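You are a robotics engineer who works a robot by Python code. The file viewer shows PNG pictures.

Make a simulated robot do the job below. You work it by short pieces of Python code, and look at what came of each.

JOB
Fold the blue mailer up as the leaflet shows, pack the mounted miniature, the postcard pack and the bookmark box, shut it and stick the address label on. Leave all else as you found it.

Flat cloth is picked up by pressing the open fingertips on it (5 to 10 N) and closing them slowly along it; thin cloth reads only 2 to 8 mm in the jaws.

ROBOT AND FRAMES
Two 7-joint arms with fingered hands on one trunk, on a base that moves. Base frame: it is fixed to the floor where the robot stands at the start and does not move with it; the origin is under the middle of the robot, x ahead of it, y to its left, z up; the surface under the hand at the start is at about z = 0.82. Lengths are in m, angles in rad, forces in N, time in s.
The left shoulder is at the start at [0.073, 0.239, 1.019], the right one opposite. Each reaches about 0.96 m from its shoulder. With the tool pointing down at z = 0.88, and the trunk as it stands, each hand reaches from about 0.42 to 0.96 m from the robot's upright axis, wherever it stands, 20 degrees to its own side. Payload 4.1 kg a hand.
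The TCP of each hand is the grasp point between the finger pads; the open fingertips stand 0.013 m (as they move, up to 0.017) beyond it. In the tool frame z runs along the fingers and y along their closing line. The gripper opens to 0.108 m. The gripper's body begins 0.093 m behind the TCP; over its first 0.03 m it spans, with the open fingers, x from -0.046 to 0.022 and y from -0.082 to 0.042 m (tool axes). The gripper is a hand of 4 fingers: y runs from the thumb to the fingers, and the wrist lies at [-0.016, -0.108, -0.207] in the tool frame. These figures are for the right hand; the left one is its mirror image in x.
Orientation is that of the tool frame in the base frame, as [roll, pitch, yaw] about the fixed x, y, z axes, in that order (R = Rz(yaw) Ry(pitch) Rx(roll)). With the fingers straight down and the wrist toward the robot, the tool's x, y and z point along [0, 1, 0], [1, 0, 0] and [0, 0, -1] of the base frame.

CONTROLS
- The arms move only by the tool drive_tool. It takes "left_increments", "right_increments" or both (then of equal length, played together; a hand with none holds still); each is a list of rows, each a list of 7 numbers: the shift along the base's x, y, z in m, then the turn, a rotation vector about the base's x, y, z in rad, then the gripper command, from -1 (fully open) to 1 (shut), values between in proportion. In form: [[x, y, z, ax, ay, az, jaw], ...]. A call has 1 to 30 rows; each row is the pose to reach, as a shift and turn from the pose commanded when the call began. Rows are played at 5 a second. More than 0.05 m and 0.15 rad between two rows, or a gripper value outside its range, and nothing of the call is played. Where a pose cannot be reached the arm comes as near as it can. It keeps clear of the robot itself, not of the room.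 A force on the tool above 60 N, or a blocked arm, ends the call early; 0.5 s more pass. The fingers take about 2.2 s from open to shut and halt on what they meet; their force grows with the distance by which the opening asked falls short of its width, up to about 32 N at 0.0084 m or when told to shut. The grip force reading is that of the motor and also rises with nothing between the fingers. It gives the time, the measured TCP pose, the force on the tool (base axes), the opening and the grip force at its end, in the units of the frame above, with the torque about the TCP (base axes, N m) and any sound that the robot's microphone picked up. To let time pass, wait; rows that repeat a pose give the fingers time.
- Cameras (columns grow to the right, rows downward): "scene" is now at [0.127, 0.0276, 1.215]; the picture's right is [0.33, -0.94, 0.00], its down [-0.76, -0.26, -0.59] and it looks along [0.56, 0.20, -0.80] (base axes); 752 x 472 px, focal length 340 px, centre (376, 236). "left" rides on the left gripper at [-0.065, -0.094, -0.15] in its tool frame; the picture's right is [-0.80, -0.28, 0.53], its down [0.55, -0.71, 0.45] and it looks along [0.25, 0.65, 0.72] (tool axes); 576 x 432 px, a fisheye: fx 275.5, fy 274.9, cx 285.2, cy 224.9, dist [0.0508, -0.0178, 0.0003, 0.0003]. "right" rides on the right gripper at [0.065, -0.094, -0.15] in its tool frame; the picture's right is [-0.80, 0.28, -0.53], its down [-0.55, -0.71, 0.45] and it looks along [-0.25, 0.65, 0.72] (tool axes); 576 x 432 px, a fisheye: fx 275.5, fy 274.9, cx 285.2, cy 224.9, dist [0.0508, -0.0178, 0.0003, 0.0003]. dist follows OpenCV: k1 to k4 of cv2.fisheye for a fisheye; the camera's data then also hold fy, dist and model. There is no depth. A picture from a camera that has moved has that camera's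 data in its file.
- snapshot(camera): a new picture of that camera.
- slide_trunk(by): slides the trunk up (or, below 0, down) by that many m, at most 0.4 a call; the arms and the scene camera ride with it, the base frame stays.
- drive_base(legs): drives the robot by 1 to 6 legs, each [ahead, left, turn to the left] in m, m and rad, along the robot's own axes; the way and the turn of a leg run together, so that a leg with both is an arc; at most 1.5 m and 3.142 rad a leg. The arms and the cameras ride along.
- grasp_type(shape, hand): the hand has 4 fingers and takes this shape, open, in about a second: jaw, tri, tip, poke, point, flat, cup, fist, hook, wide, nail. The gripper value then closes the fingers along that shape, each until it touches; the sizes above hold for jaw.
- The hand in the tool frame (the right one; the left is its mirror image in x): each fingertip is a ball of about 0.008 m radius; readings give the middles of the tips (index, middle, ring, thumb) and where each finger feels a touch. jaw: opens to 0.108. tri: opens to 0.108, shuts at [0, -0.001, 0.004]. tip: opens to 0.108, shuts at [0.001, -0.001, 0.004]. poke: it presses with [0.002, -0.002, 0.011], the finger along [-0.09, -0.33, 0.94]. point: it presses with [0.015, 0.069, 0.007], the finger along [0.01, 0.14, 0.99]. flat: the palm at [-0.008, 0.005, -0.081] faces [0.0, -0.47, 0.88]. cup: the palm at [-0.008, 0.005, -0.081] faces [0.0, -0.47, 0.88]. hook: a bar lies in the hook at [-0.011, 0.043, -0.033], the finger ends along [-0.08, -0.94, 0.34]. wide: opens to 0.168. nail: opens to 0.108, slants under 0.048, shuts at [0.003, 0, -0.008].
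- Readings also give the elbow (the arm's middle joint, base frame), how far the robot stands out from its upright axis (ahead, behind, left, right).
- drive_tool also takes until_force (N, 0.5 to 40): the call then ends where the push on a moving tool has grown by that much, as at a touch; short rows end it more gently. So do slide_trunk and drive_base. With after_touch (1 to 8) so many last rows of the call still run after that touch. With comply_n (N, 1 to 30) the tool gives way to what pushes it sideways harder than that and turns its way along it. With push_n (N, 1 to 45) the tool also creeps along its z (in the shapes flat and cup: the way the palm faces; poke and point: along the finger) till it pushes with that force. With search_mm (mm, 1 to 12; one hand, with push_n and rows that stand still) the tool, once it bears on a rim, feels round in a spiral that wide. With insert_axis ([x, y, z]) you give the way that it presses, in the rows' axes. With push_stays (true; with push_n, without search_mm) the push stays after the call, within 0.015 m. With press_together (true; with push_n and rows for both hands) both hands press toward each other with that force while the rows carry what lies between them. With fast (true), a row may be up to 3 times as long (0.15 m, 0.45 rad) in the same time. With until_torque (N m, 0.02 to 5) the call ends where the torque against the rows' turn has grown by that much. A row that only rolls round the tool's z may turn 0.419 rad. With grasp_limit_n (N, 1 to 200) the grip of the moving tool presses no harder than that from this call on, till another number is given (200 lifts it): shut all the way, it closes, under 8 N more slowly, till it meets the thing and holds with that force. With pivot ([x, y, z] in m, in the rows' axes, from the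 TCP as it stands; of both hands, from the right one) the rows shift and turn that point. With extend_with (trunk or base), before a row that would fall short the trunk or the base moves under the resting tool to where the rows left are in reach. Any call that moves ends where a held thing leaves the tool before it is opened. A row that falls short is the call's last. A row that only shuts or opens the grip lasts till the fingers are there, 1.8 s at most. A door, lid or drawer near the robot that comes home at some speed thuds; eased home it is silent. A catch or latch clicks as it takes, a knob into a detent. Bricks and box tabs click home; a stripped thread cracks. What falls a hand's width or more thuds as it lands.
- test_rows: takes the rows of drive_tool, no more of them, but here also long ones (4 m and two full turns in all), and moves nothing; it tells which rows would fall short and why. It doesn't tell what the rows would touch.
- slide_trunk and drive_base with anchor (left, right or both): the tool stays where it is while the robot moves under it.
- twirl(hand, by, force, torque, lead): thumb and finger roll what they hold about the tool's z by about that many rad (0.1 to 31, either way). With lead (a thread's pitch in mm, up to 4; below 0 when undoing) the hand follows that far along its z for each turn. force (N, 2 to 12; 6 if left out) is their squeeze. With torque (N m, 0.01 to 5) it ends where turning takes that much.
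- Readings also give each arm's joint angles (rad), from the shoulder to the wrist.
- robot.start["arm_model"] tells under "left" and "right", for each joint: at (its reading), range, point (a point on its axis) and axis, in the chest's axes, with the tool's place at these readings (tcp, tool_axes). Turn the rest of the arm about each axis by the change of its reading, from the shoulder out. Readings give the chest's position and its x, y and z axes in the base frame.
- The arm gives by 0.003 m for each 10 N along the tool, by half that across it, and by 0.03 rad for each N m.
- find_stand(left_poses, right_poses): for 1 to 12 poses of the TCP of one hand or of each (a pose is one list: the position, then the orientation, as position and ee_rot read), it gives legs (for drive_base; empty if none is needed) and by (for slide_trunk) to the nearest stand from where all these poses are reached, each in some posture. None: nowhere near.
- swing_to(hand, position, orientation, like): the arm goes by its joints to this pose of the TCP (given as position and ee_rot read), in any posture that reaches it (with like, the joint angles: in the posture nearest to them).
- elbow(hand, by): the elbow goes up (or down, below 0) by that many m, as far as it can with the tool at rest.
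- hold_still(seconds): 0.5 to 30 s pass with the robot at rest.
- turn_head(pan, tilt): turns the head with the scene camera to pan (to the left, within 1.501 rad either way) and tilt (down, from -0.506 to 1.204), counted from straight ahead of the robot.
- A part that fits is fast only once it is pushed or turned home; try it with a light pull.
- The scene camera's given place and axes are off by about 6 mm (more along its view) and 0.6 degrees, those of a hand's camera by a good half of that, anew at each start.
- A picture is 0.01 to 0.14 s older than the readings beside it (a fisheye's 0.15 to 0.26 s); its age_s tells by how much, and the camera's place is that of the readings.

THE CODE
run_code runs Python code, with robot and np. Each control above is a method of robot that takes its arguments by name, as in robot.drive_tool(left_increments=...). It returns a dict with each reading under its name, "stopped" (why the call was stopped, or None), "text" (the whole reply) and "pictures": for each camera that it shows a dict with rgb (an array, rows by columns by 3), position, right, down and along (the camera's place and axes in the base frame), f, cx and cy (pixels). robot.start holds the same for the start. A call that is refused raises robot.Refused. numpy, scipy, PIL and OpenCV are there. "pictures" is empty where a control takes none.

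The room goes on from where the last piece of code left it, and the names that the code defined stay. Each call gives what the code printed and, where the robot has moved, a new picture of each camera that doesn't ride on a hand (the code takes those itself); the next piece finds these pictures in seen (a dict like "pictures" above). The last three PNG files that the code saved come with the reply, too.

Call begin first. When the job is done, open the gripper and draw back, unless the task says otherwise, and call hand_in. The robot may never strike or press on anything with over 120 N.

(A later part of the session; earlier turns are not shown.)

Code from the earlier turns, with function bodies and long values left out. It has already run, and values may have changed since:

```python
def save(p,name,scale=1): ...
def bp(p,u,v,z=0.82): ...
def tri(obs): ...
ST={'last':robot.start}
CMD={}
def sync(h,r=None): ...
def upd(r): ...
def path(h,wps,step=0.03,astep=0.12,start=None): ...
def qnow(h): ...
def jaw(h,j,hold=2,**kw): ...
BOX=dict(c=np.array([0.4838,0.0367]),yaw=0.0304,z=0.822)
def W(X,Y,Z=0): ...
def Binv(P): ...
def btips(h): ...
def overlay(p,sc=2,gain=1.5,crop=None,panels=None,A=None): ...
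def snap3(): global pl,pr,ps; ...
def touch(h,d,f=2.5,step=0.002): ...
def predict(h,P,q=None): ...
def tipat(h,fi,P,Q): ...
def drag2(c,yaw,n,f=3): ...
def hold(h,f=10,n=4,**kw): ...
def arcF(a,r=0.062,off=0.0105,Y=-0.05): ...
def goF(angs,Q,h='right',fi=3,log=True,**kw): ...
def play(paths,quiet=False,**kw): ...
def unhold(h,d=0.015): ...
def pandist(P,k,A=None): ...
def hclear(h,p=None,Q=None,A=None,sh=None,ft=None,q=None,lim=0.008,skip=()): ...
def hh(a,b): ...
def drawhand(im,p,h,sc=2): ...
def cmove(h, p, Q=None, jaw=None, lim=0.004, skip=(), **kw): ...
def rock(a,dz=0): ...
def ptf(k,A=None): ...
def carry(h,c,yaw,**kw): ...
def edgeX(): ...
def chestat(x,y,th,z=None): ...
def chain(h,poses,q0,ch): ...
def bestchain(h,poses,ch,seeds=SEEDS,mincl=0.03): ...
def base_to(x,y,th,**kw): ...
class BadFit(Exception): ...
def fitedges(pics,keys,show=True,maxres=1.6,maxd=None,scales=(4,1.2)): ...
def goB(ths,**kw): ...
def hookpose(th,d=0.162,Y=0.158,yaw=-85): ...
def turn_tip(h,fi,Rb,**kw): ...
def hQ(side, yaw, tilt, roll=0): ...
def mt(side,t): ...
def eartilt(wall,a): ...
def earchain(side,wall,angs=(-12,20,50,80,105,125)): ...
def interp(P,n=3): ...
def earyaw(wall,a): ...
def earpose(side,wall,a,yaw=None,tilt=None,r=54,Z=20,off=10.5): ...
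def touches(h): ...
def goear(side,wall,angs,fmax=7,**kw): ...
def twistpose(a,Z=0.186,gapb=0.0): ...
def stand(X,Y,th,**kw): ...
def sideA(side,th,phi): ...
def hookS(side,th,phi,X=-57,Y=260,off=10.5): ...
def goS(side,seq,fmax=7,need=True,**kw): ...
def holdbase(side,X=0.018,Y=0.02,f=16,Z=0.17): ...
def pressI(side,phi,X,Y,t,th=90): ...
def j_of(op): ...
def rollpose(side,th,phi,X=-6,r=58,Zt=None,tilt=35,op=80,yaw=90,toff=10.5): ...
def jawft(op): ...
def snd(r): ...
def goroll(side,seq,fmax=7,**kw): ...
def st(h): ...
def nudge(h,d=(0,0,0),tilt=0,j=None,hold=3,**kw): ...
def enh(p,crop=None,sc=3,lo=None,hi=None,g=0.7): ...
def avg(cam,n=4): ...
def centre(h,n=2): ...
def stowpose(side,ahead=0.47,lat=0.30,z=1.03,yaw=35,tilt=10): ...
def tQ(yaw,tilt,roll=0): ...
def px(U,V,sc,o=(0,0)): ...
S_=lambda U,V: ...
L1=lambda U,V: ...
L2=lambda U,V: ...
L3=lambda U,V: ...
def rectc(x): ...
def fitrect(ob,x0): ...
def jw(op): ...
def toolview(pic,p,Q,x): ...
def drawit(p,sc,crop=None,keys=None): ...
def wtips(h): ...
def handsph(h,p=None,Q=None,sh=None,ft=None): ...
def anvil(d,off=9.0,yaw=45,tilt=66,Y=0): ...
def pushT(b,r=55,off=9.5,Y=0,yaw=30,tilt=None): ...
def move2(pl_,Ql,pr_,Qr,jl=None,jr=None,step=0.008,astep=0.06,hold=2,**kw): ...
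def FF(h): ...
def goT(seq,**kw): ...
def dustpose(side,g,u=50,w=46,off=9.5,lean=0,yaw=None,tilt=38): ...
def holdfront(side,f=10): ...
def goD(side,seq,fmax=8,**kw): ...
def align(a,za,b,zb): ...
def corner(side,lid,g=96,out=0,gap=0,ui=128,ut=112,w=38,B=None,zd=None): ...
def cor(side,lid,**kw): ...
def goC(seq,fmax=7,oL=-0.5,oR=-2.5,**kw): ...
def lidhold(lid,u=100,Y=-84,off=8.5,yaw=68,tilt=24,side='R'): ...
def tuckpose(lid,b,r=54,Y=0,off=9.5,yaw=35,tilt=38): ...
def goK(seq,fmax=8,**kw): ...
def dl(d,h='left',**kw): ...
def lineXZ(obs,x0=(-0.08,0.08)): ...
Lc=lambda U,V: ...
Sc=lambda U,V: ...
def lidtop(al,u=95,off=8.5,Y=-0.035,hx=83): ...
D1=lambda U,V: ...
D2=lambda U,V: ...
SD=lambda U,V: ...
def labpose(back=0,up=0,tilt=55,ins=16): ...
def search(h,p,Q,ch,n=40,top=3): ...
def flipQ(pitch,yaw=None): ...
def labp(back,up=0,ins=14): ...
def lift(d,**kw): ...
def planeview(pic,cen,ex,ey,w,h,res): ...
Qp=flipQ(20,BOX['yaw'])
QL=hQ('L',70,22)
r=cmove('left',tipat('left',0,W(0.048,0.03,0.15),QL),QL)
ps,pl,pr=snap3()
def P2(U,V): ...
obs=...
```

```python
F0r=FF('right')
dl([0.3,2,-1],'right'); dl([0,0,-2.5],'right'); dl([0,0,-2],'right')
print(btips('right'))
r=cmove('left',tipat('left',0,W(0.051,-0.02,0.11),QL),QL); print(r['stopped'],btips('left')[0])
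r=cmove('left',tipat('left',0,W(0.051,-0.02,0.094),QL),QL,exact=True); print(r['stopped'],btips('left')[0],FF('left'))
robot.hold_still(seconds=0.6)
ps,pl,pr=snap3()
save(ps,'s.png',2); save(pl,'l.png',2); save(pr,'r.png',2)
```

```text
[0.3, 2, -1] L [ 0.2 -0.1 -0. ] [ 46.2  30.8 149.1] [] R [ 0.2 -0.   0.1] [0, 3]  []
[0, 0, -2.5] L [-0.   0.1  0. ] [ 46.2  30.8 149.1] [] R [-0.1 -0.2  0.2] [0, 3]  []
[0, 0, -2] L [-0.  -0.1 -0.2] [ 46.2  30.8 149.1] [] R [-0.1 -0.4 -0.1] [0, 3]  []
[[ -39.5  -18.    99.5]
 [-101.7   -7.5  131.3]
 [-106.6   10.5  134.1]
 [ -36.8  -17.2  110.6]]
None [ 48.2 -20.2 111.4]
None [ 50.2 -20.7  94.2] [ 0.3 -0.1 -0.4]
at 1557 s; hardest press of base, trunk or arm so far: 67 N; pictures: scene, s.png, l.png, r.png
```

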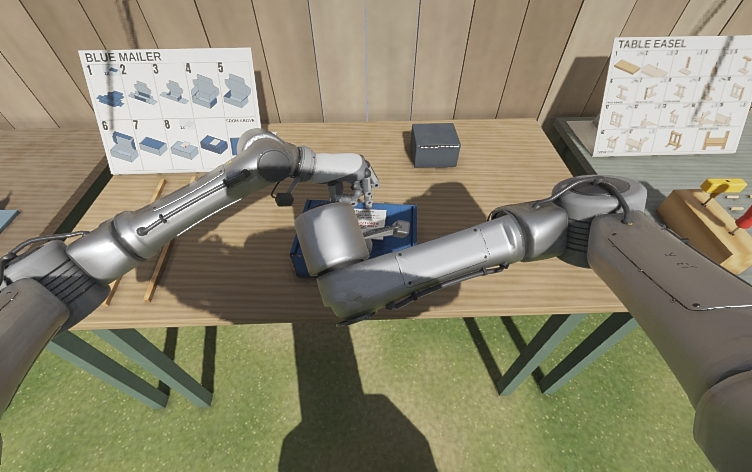

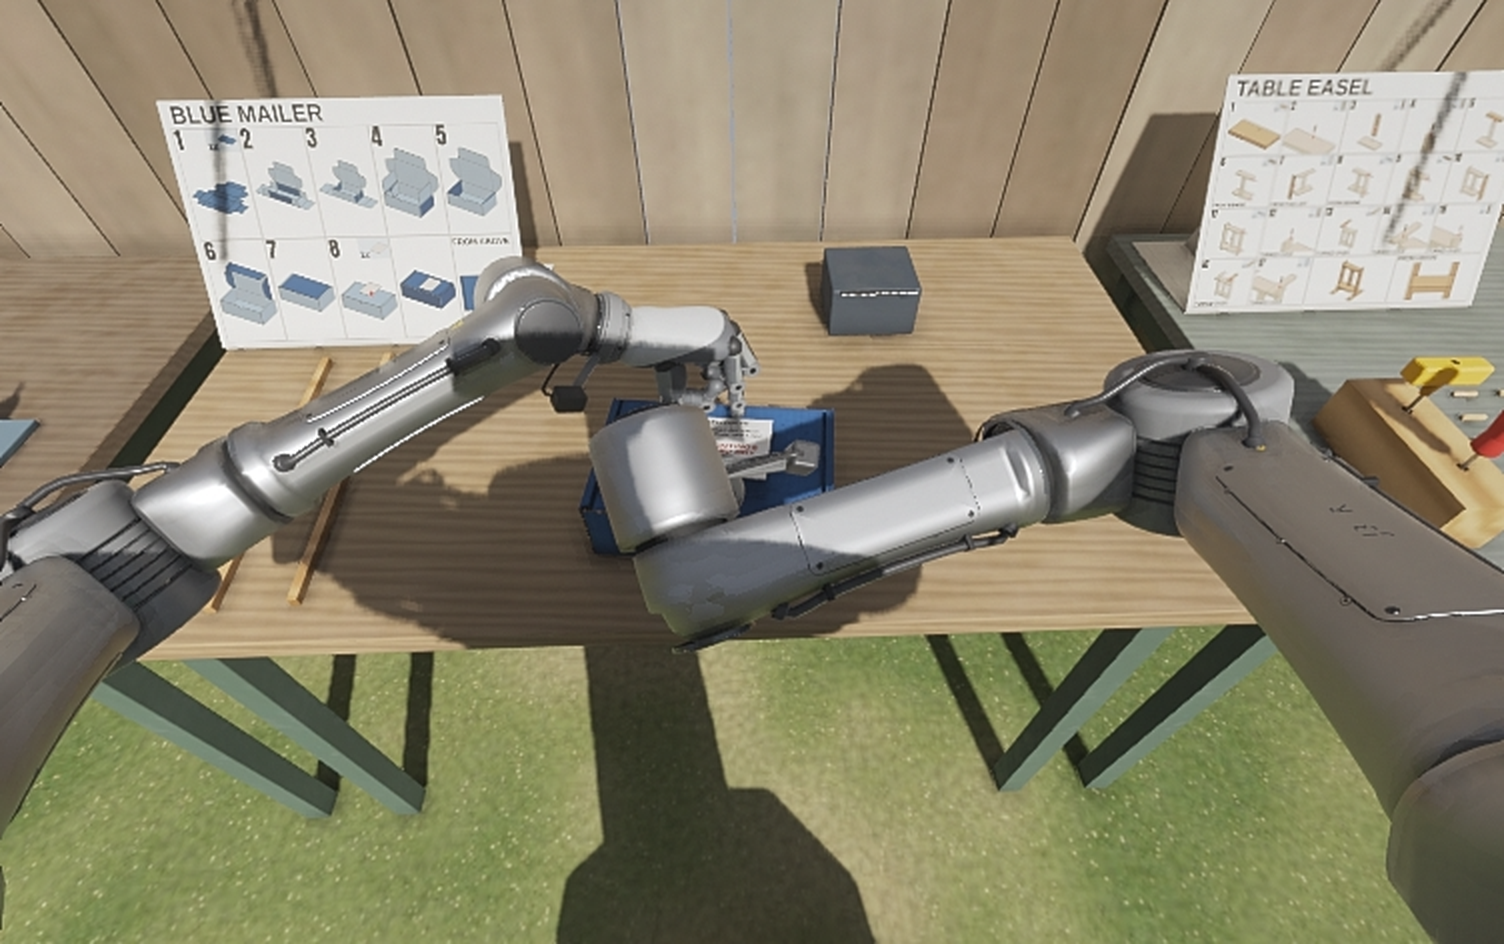

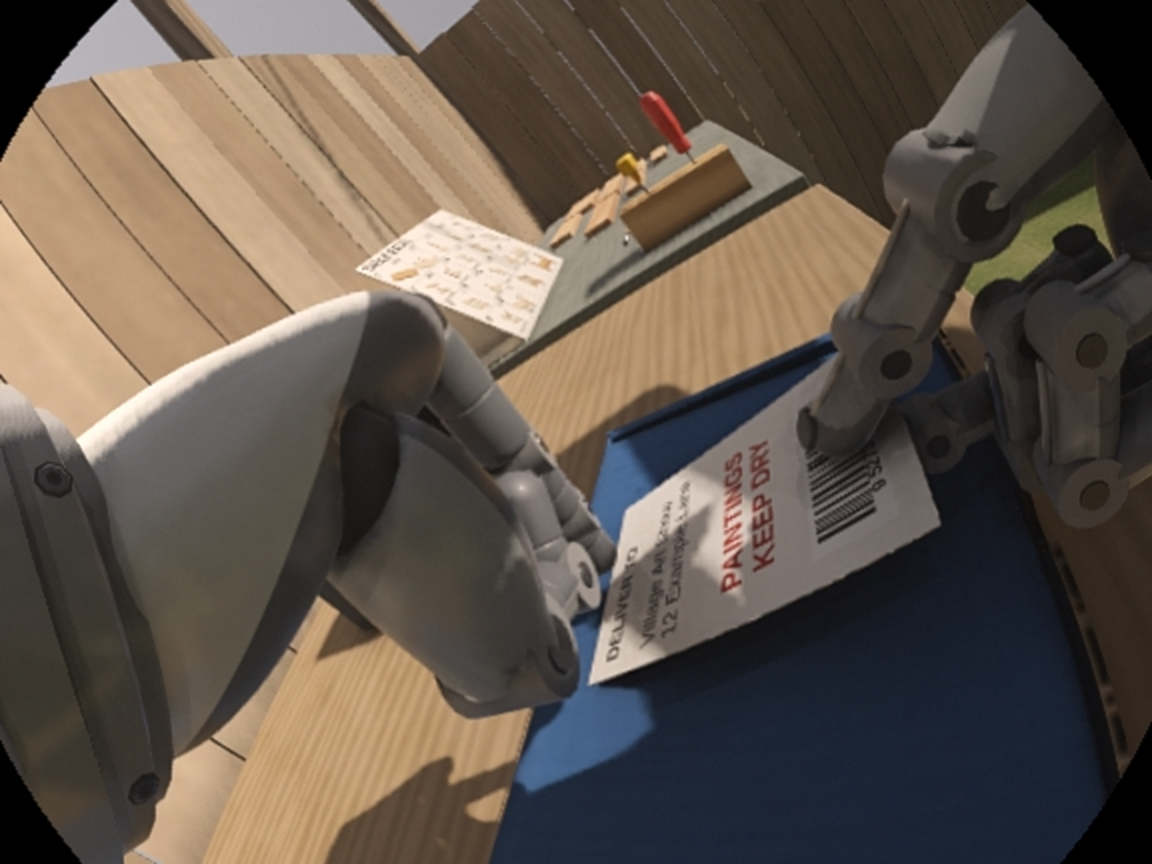

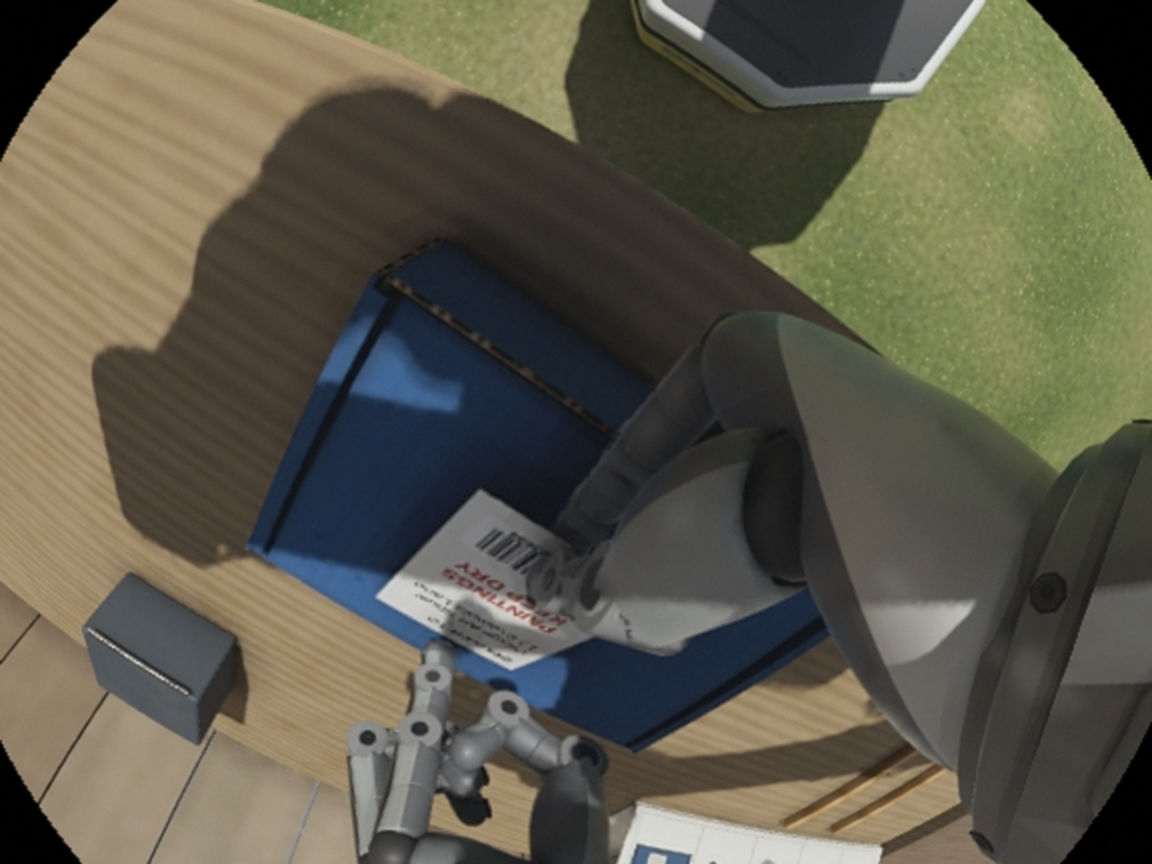

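```python
dl([1,0,0],'left')
r=touch('left',[0,0,-0.014],f=2.0,step=0.001); print(r['stopped'],FF('left'),btips('left')[0],touches('left'),FF('right'),snd(r))
r=upd(robot.hold_still(seconds=0.6)); print(FF('left'),FF('right'),btips('left')[0]); print(r['text'][:1500])
ps,pl,pr=snap3()
save(pl,'l.png',2); save(pr,'r.png',2)
```

```text
[1, 0, 0] L [ 0.2  0.  -0.1] [ 50.2 -19.4  96. ] [] R [ 0.  -0.2 -0.2] [0, 3]  []
stopped in row 12 (left hand): the force on the tool changed by as much as was asked; the commanded pose now lies on the row's line, as far along as the tool got [-0.8  0.   1.2] [ 54.  -21.4  84.1] [0] [ 0.  -0.2  0.1] []
[-0.1  0.2  0.6] [-0.2 -0.1 -0.2] [ 54.4 -24.2  84.5]
t: 1561.9
left_position: [0.3706, -0.0186, 0.9082]
left_ee_rot: [2.753, -0.004, 0.132]
left_force: [0.7, 0.9, 0.3]
left_mean force: [-0.06, 0.21, 0.58]
left_torque: [-0.06, -0.03, 0.03]
left_finger_gap: 0.0
left_finger_force: 0.1
left_shape: poke
left_fingertips: [[-0.0026, 0.0021, 0.0043], [0.0094, -0.004, -0.0515], [0.0264, -0.0076, -0.0597], [-0.006, -0.0027, -0.0441]]
left_touch: [[-0.0037, -0.0006, 0.0102], -, -, -]
left_joint angles: [0.84, 0.674, -0.824, 1.721, 1.463, -0.778, -0.45]
left_elbow: [0.1361, 0.421, 1.0406]
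right_position: [0.2764, 0.0052, 0.9269]
right_ee_rot: [-1.921, 0.003, -1.79]
right_force: [0.6, -0.2, -0.8]
right_mean force: [-0.21, -0.05, -0.16]
right_torque: [-0.03, 0.03, -0.02]
right_finger_gap: 0.0003
right_finger_force: 7.8
right_shape: tip
right_fingertips: [[0.0014, 0.0057, 0.0042], [-0.0089, -0.0028, -0.0652], [-0.0269, -0.0037, -0.0708], [0.0005, -0.0056, 0.0029]]
right_touch: [[0.0018, 0.001, 0.0029], -, -, [0.001, 0.0003, 0.0032]]
right_joint angles: [1.173, 0.41, -1.468, 2.114, 0.613, -1.777, -1.173]
right_elbow: [0.1084, -0.2885, 1.0935]
trunk travel left (down, up): [-0.723, 0.217]
robot x, y, heading: [-0.2906, 0.0588, -0.141]
stands out: [0.713, 0.289, 0.499, 0.359]
chest position: [-0.2859, 0.061, 1.2159]
chest axes: [[0.9906, -0.1365, -0.0044], [0.1365, 0.9906, -0.0007], [0.0044, 0.0001, 1.0]]
head pan, tilt: [-0.002, 0.848]
hardest press of base, trunk or arm so far: 67 N
stops so far: 1
at 1562 s; hardest press of base, trunk or arm so far: 67 N; pictures: scene, l.png, r.png
```

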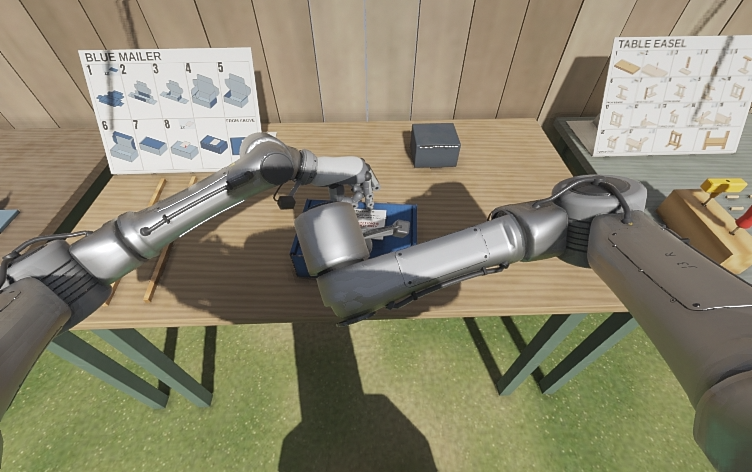

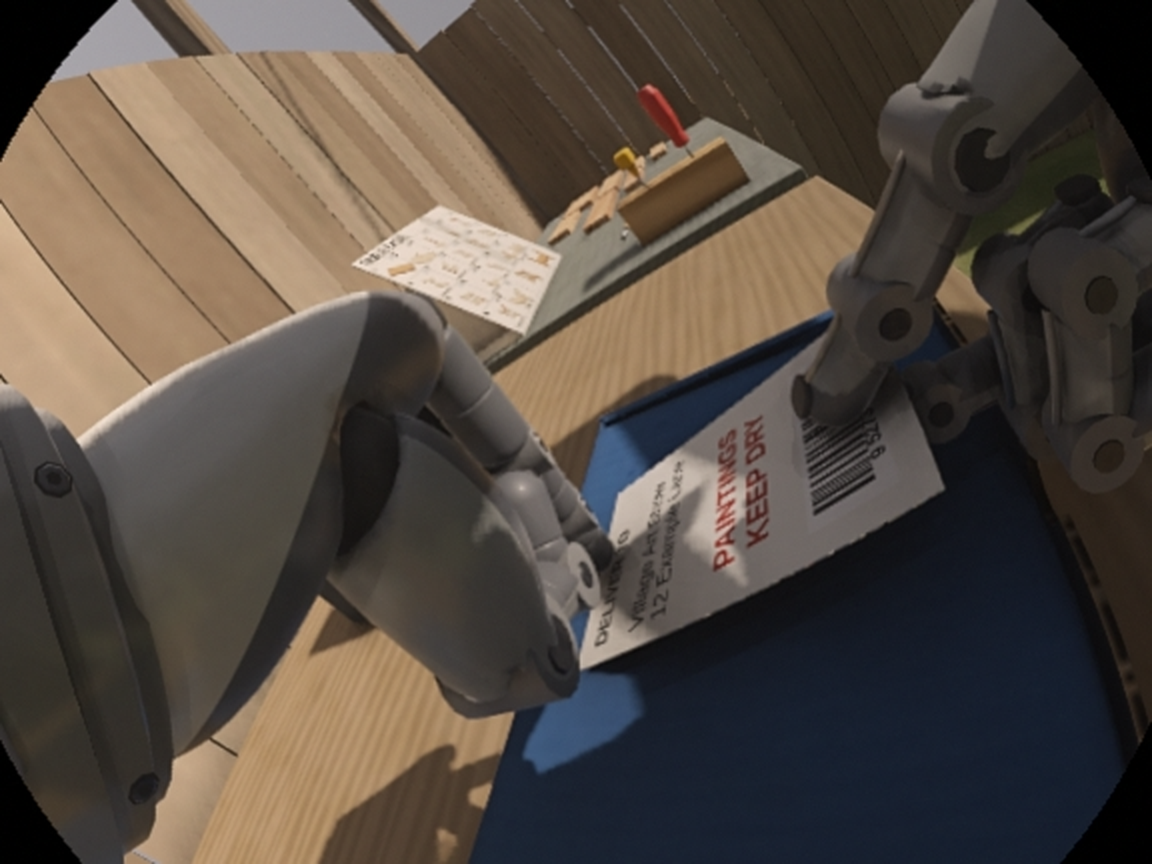

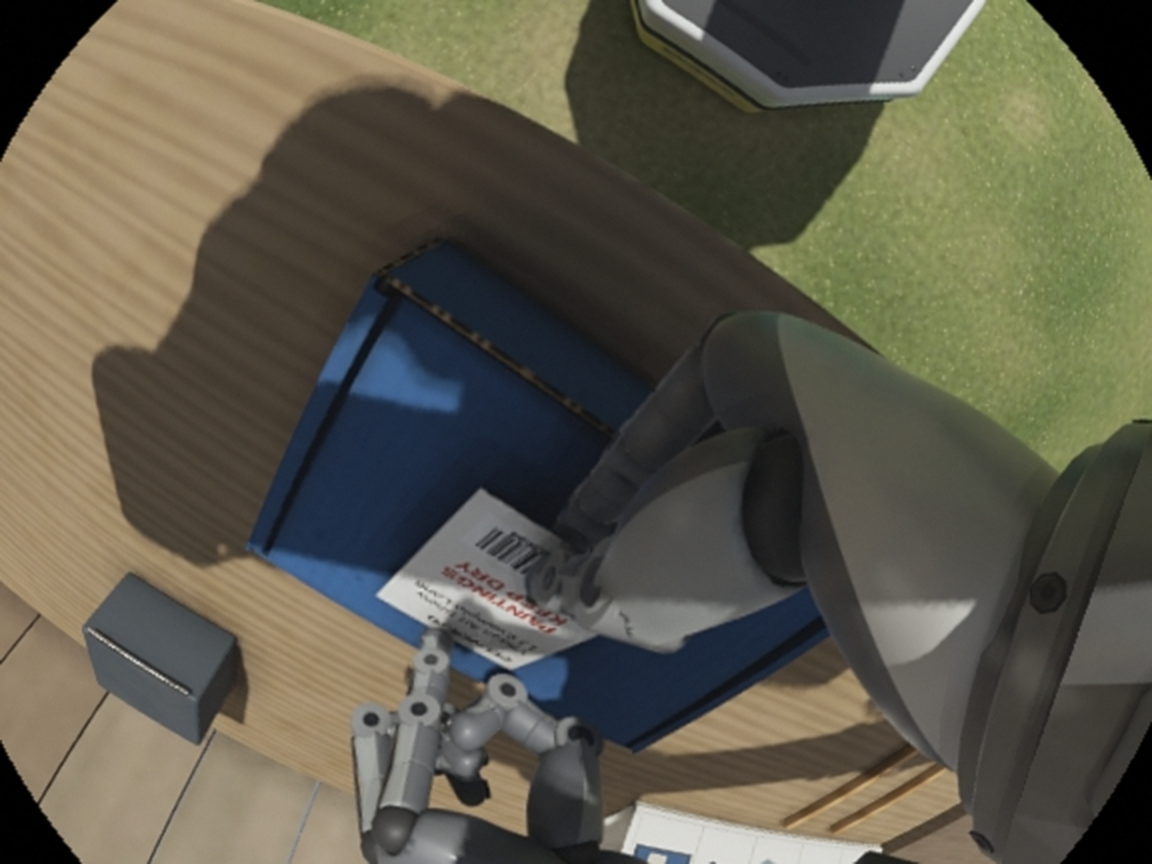

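```python
dl([0,0,5],'left'); dl([-6,3,0],'left')
dl([0,0,-2],'left')
r=hold('left',3,n=8); print(r['stopped'],FF('left'),btips('left')[0],touches('left'),FF('right'),snd(r))
r=upd(robot.hold_still(seconds=0.8)); print(FF('left'),FF('right'),btips('left')[0])
ps,pl,pr=snap3()
save(pl,'l.png',2); save(pr,'r.png',2)
```

```text
[0, 0, 5] L [0.6 0.2 0.4] [ 53.7 -21.7  92.5] [] R [-0.2  0.1 -0.2] [0, 3]  []
[-6, 3, 0] L [ 0.2  0.  -0.1] [ 49.  -17.7  90.7] [] R [-0.1 -0.1  0. ] [0, 3]  []
[0, 0, -2] L [ 0.2  0.1 -0. ] [ 48.5 -18.6  89.9] [] R [-0.1 -0.   0.2] [0, 3]  []
None [0.6 0.  1.9] [ 50.  -19.1  86. ] [0] [-0.3 -0.2 -0.4] []
[ 1.7 -0.2  2.4] [-0.9  0.3  0.2] [ 49.3 -18.9  87.1]
at 1569 s; hardest press of base, trunk or arm so far: 67 N; pictures: scene, l.png, r.png
```

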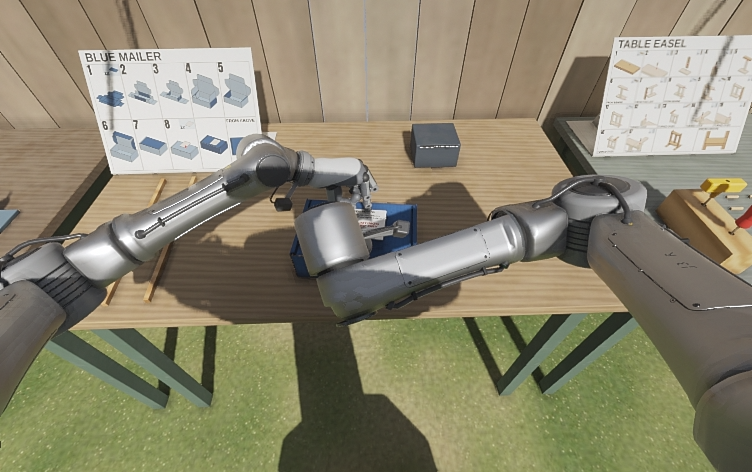

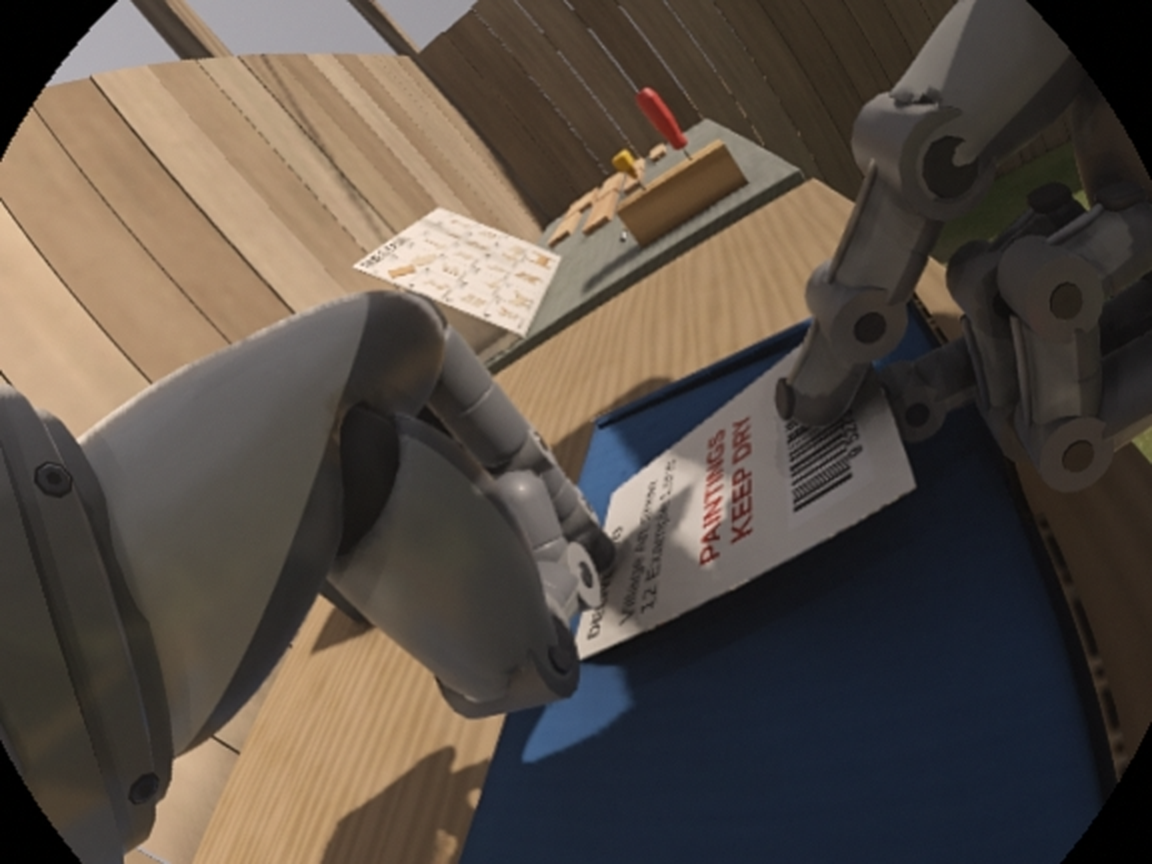

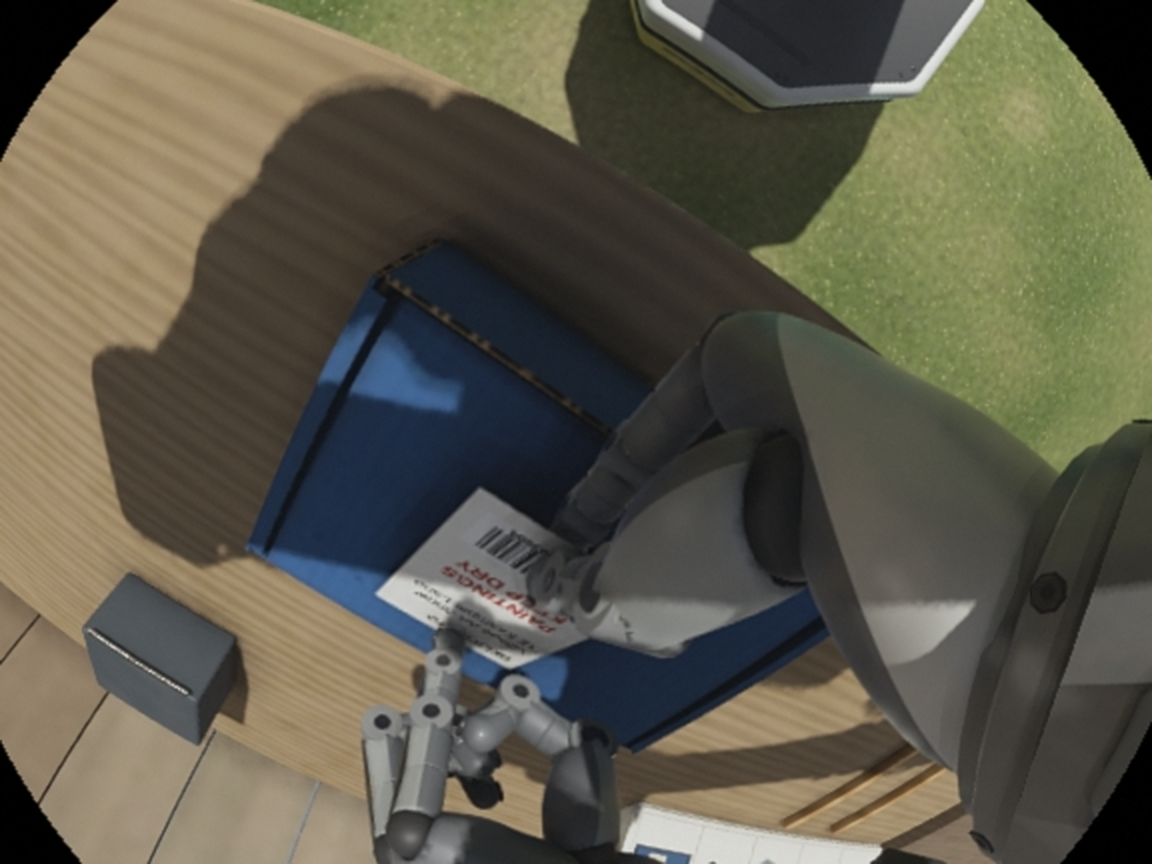

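```python
r=jaw('right',j_of(7),hold=4); print(r['stopped'],r['right_finger_gap'],FF('left'),FF('right'),btips('right'),touches('right'),btips('left')[0],snd(r))
r=upd(robot.hold_still(seconds=0.6)); print(FF('left'),FF('right'),r['right_finger_gap'])
ps,pl,pr=snap3()
save(pl,'l.png',2); save(pr,'r.png',2)
```

```text
None 0.005 [ 0.9 -1.   2.9] [-0.5  0.1 -0.1] [[ -41.8  -19.1   96.5]
 [-101.9   -7.9  131.4]
 [-106.8   10.1  134.2]
 [ -35.2  -18.4  113.2]] [] [ 47.8 -16.8  85.2] []
[ 1.  -0.7  2.7] [-0.2  0.  -0.6] 0.005
at 1571 s; hardest press of base, trunk or arm so far: 67 N; pictures: scene, l.png, r.png
```

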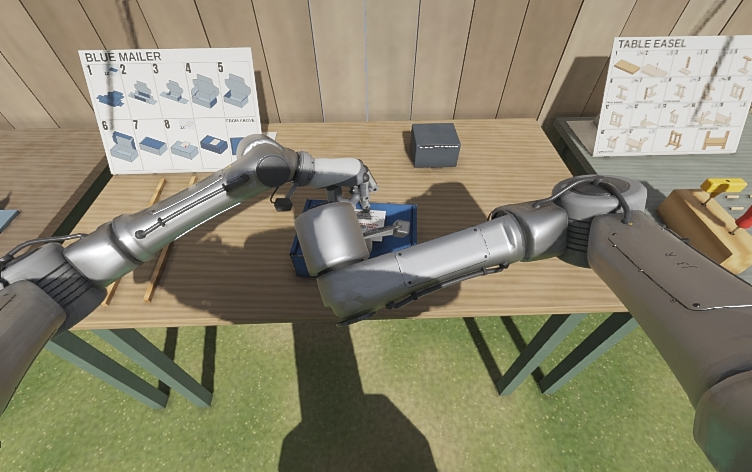

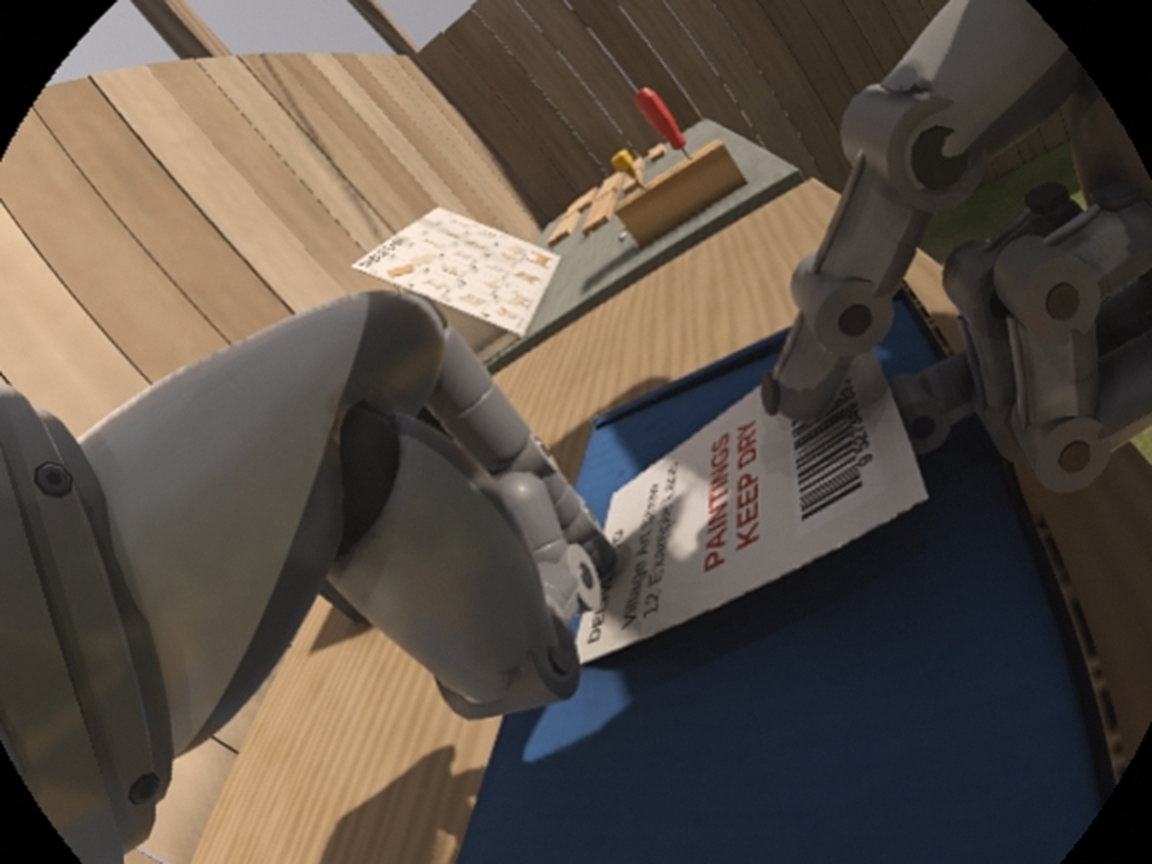

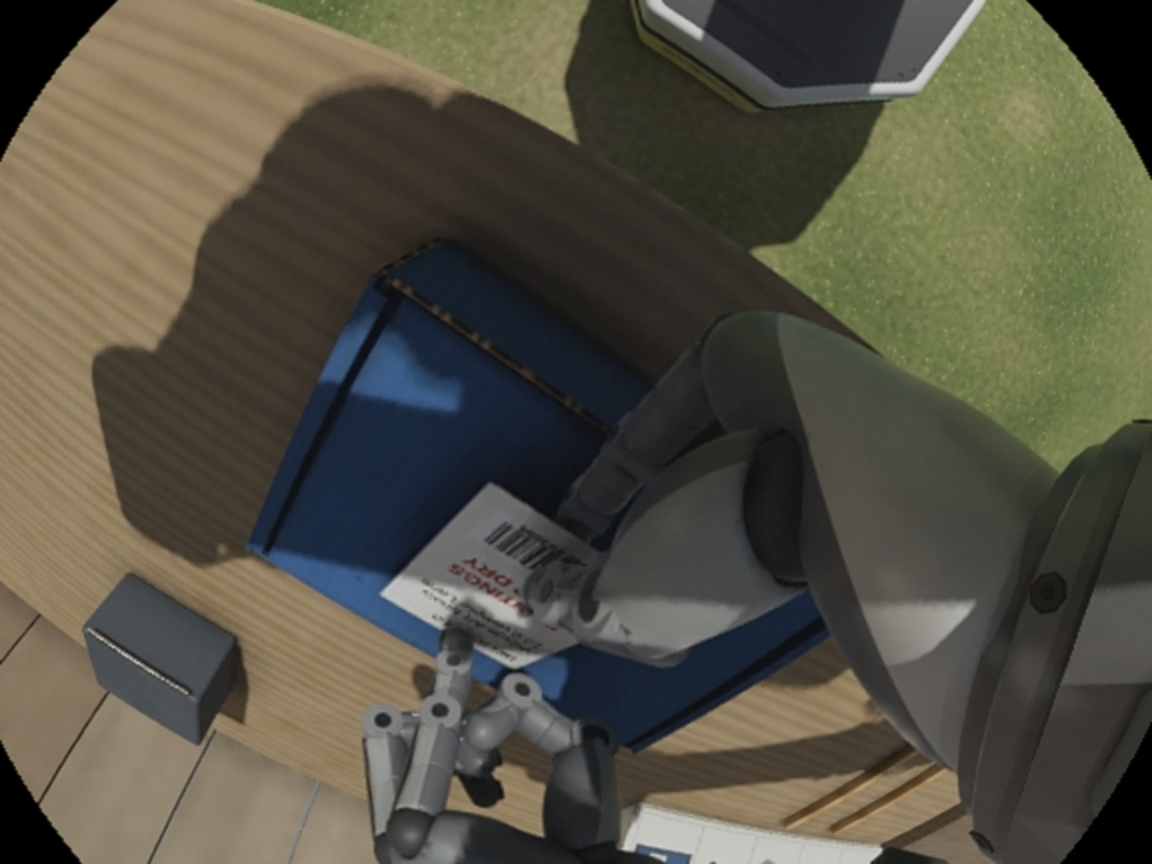

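```python
for d in ([-6,0,0.5],[-6,0,0.5],[-6,0,0.5],[-8,0,1],[-10,0,2]):
    dl(d,'right')
print(btips('right'))
r=upd(robot.hold_still(seconds=0.6)); print(FF('left'),FF('right'),btips('left')[0])
ps,pl,pr=snap3()
save(pl,'l.png',2); save(pr,'r.png',2)
```

```text
[-6, 0, 0.5] L [-0.2  0.7  2.2] [ 49.6 -18.7  86.1] [0] R [-0.2 -0.3 -0.5] []  []
[-6, 0, 0.5] L [-0.2  0.4  2.9] [ 49.7 -19.1  86.1] [0] R [-0.1 -0.1 -0.3] []  []
[-6, 0, 0.5] L [ 0.9 -0.1  3. ] [ 49.5 -19.1  86.2] [0] R [-0.2  0.2 -0.2] []  []
[-8, 0, 1] L [ 0.2 -0.1  1.1] [ 49.3 -16.8  83.8] [0] R [0.3 0.4 0.1] []  []
[-10, 0, 2] L [-0.1  0.   3.1] [ 49.2 -16.6  83.7] [0] R [-0.2 -0.  -0.1] []  []
[[ -77.1  -19.4   98.5]
 [-124.2   -9.4  130.7]
 [-130.9    9.1  138.3]
 [ -70.2  -18.2  121.2]]
[-0.5 -0.1  3. ] [0.3 0.3 0.2] [ 49.2 -16.6  83.7]
at 1578 s; hardest press of base, trunk or arm so far: 67 N; pictures: scene, l.png, r.png
```

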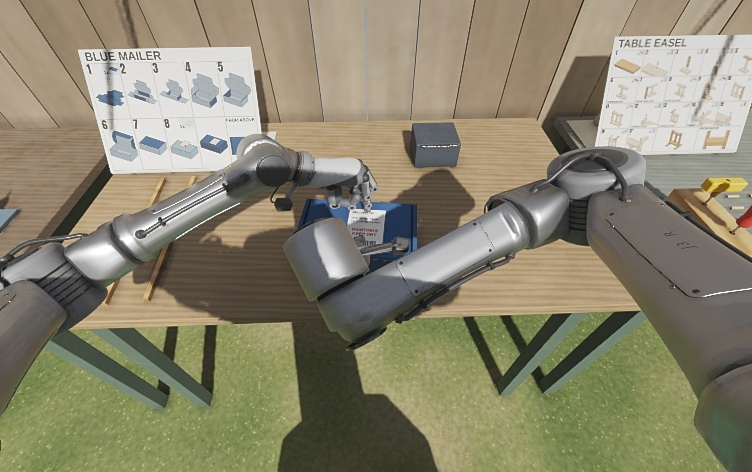

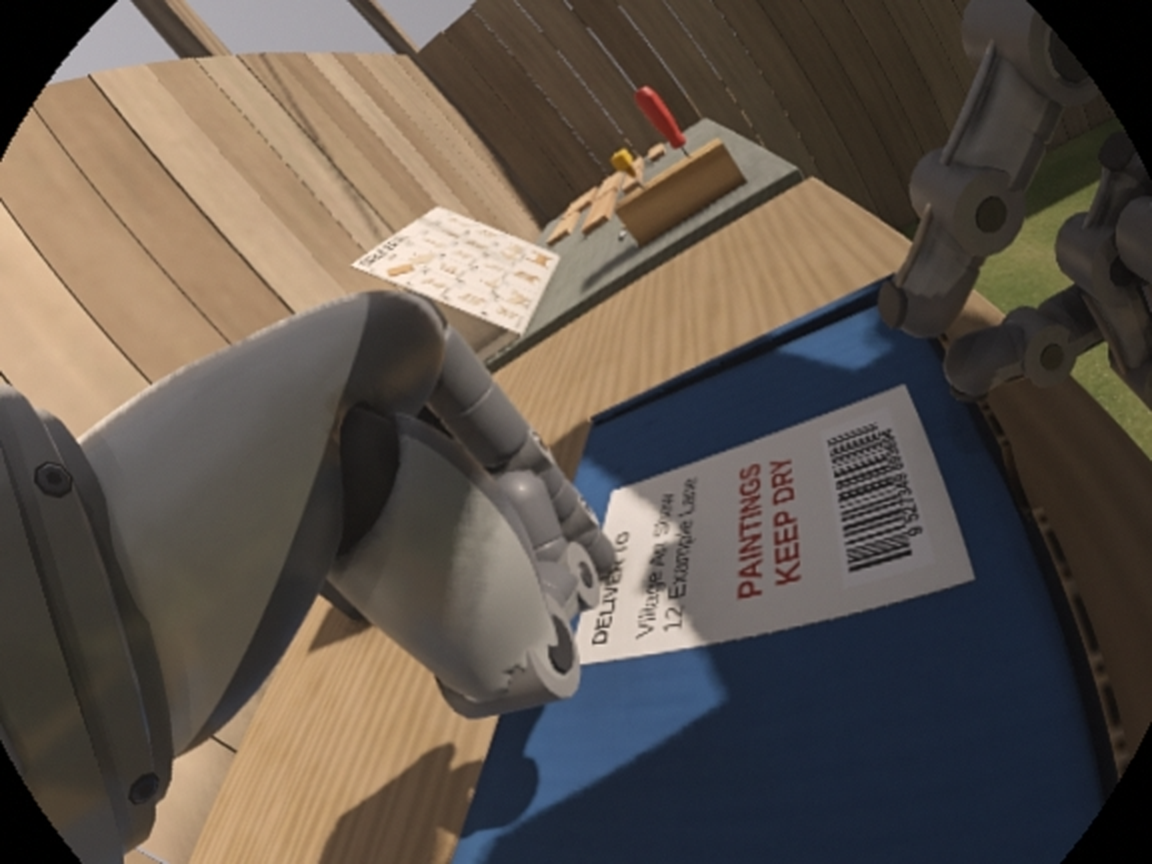

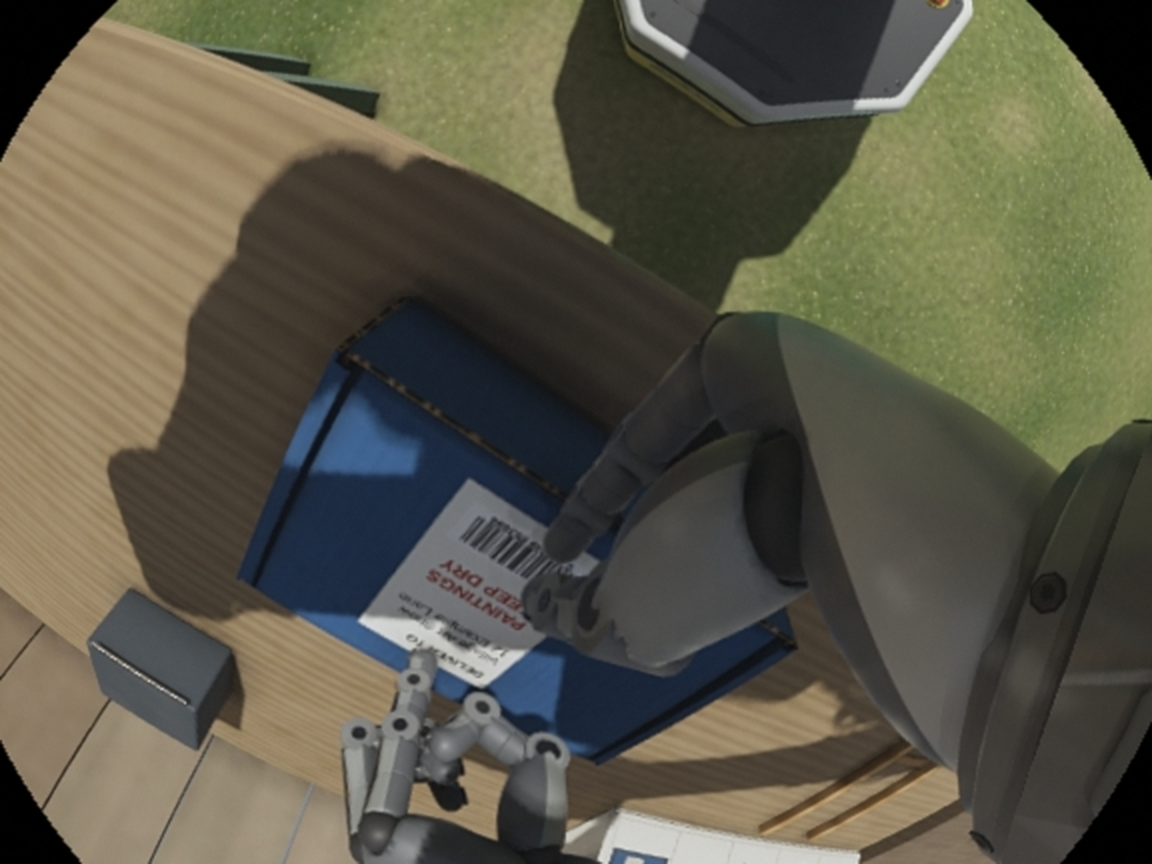

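```python
print(qnow('right') if callable(qnow) else qnow, ST['last']['right_finger_gap'])
sync('right')
for tgt in (W(-0.075,-0.03,0.15),W(-0.05,-0.12,0.19),W(-0.04,-0.25,0.21)):
    P=path('right',[(tgt,CMD['right'][1],None)],0.012,0.08); pr_=predict('right',P); print(np.round(pr_[-1][0],2),max(x[1] for x in pr_))
    r=cmove('right',tgt); print(r['stopped'],np.round(Binv(r['right_position'])*1000),FF('left'))
ps,pl,pr=snap3()
save(ps,'s.png',2);save(pl,'l.png',2); save(pr,'r.png',2)
```

```text
[ 1.269  0.407 -1.564  2.21   0.679 -1.784 -1.009] 0.0084
[ 1.31  0.45 -1.49  2.27  0.76 -1.82 -1.03] 0.00015375346285697417
None [-76. -32. 152.] [ 0.8 -2.1  3.4]
[ 1.36  0.75 -1.48  2.44  0.82 -1.71 -1.09] 0.00019199318512913907
None [ -50. -119.  190.] [-0.8 -2.1  2.5]
[ 0.74  0.8  -0.76  2.48  0.67 -1.98 -1.73] 0.02115593283346114
Traceback (most recent call last):
  File "code50", line 13, in cmove
    return move(h,p,Q,jaw,**kw)
  File "code3", line 59, in move
    return play({h:P},quiet=quiet,**kw)
  File "code45", line 8, in play
    with contextlib.redirect_stdout(buf): r=_play3(paths,quiet=quiet,**kw)
                                            ~~~~~~^^^^^^^^^^^^^^^^^^^^^^^^
  File "code34", line 40, in play
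    if e>0.004: raise Unsafe(f'{h} row {i} ik {e} {q}')
                ^^^^^^^^^^^^^^^^^^^^^^^^^^^^^^^^^^^^^^^
Unsafe: right row 2 ik 0.009910353446610965 [ 0.8892  0.7554 -0.9715  2.4833  0.6798 -1.9771 -1.5343]
at 1580 s; hardest press of base, trunk or arm so far: 67 N; pictures: scene
```

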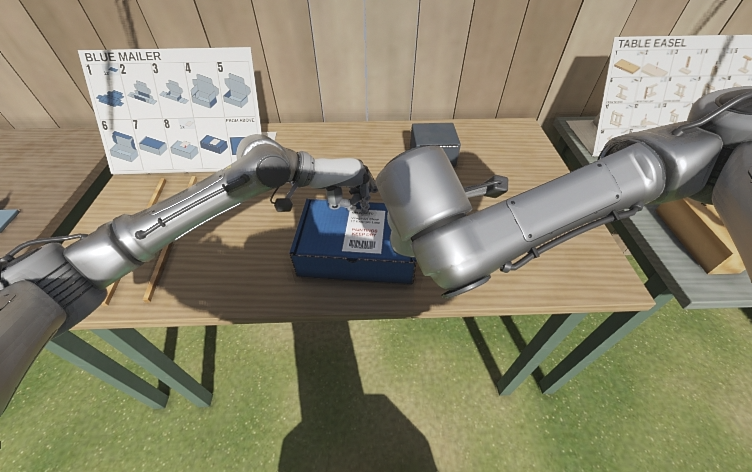

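```python
ps,pl,pr=snap3()
save(enh(ps,(280,180,440,295),7,lo=0,hi=255,g=0.8),'s.png');save(pl,'l.png',2); save(pr,'r.png',2)
```

```text
at 1580 s; hardest press of base, trunk or arm so far: 67 N; pictures: s.png, l.png, r.png
```

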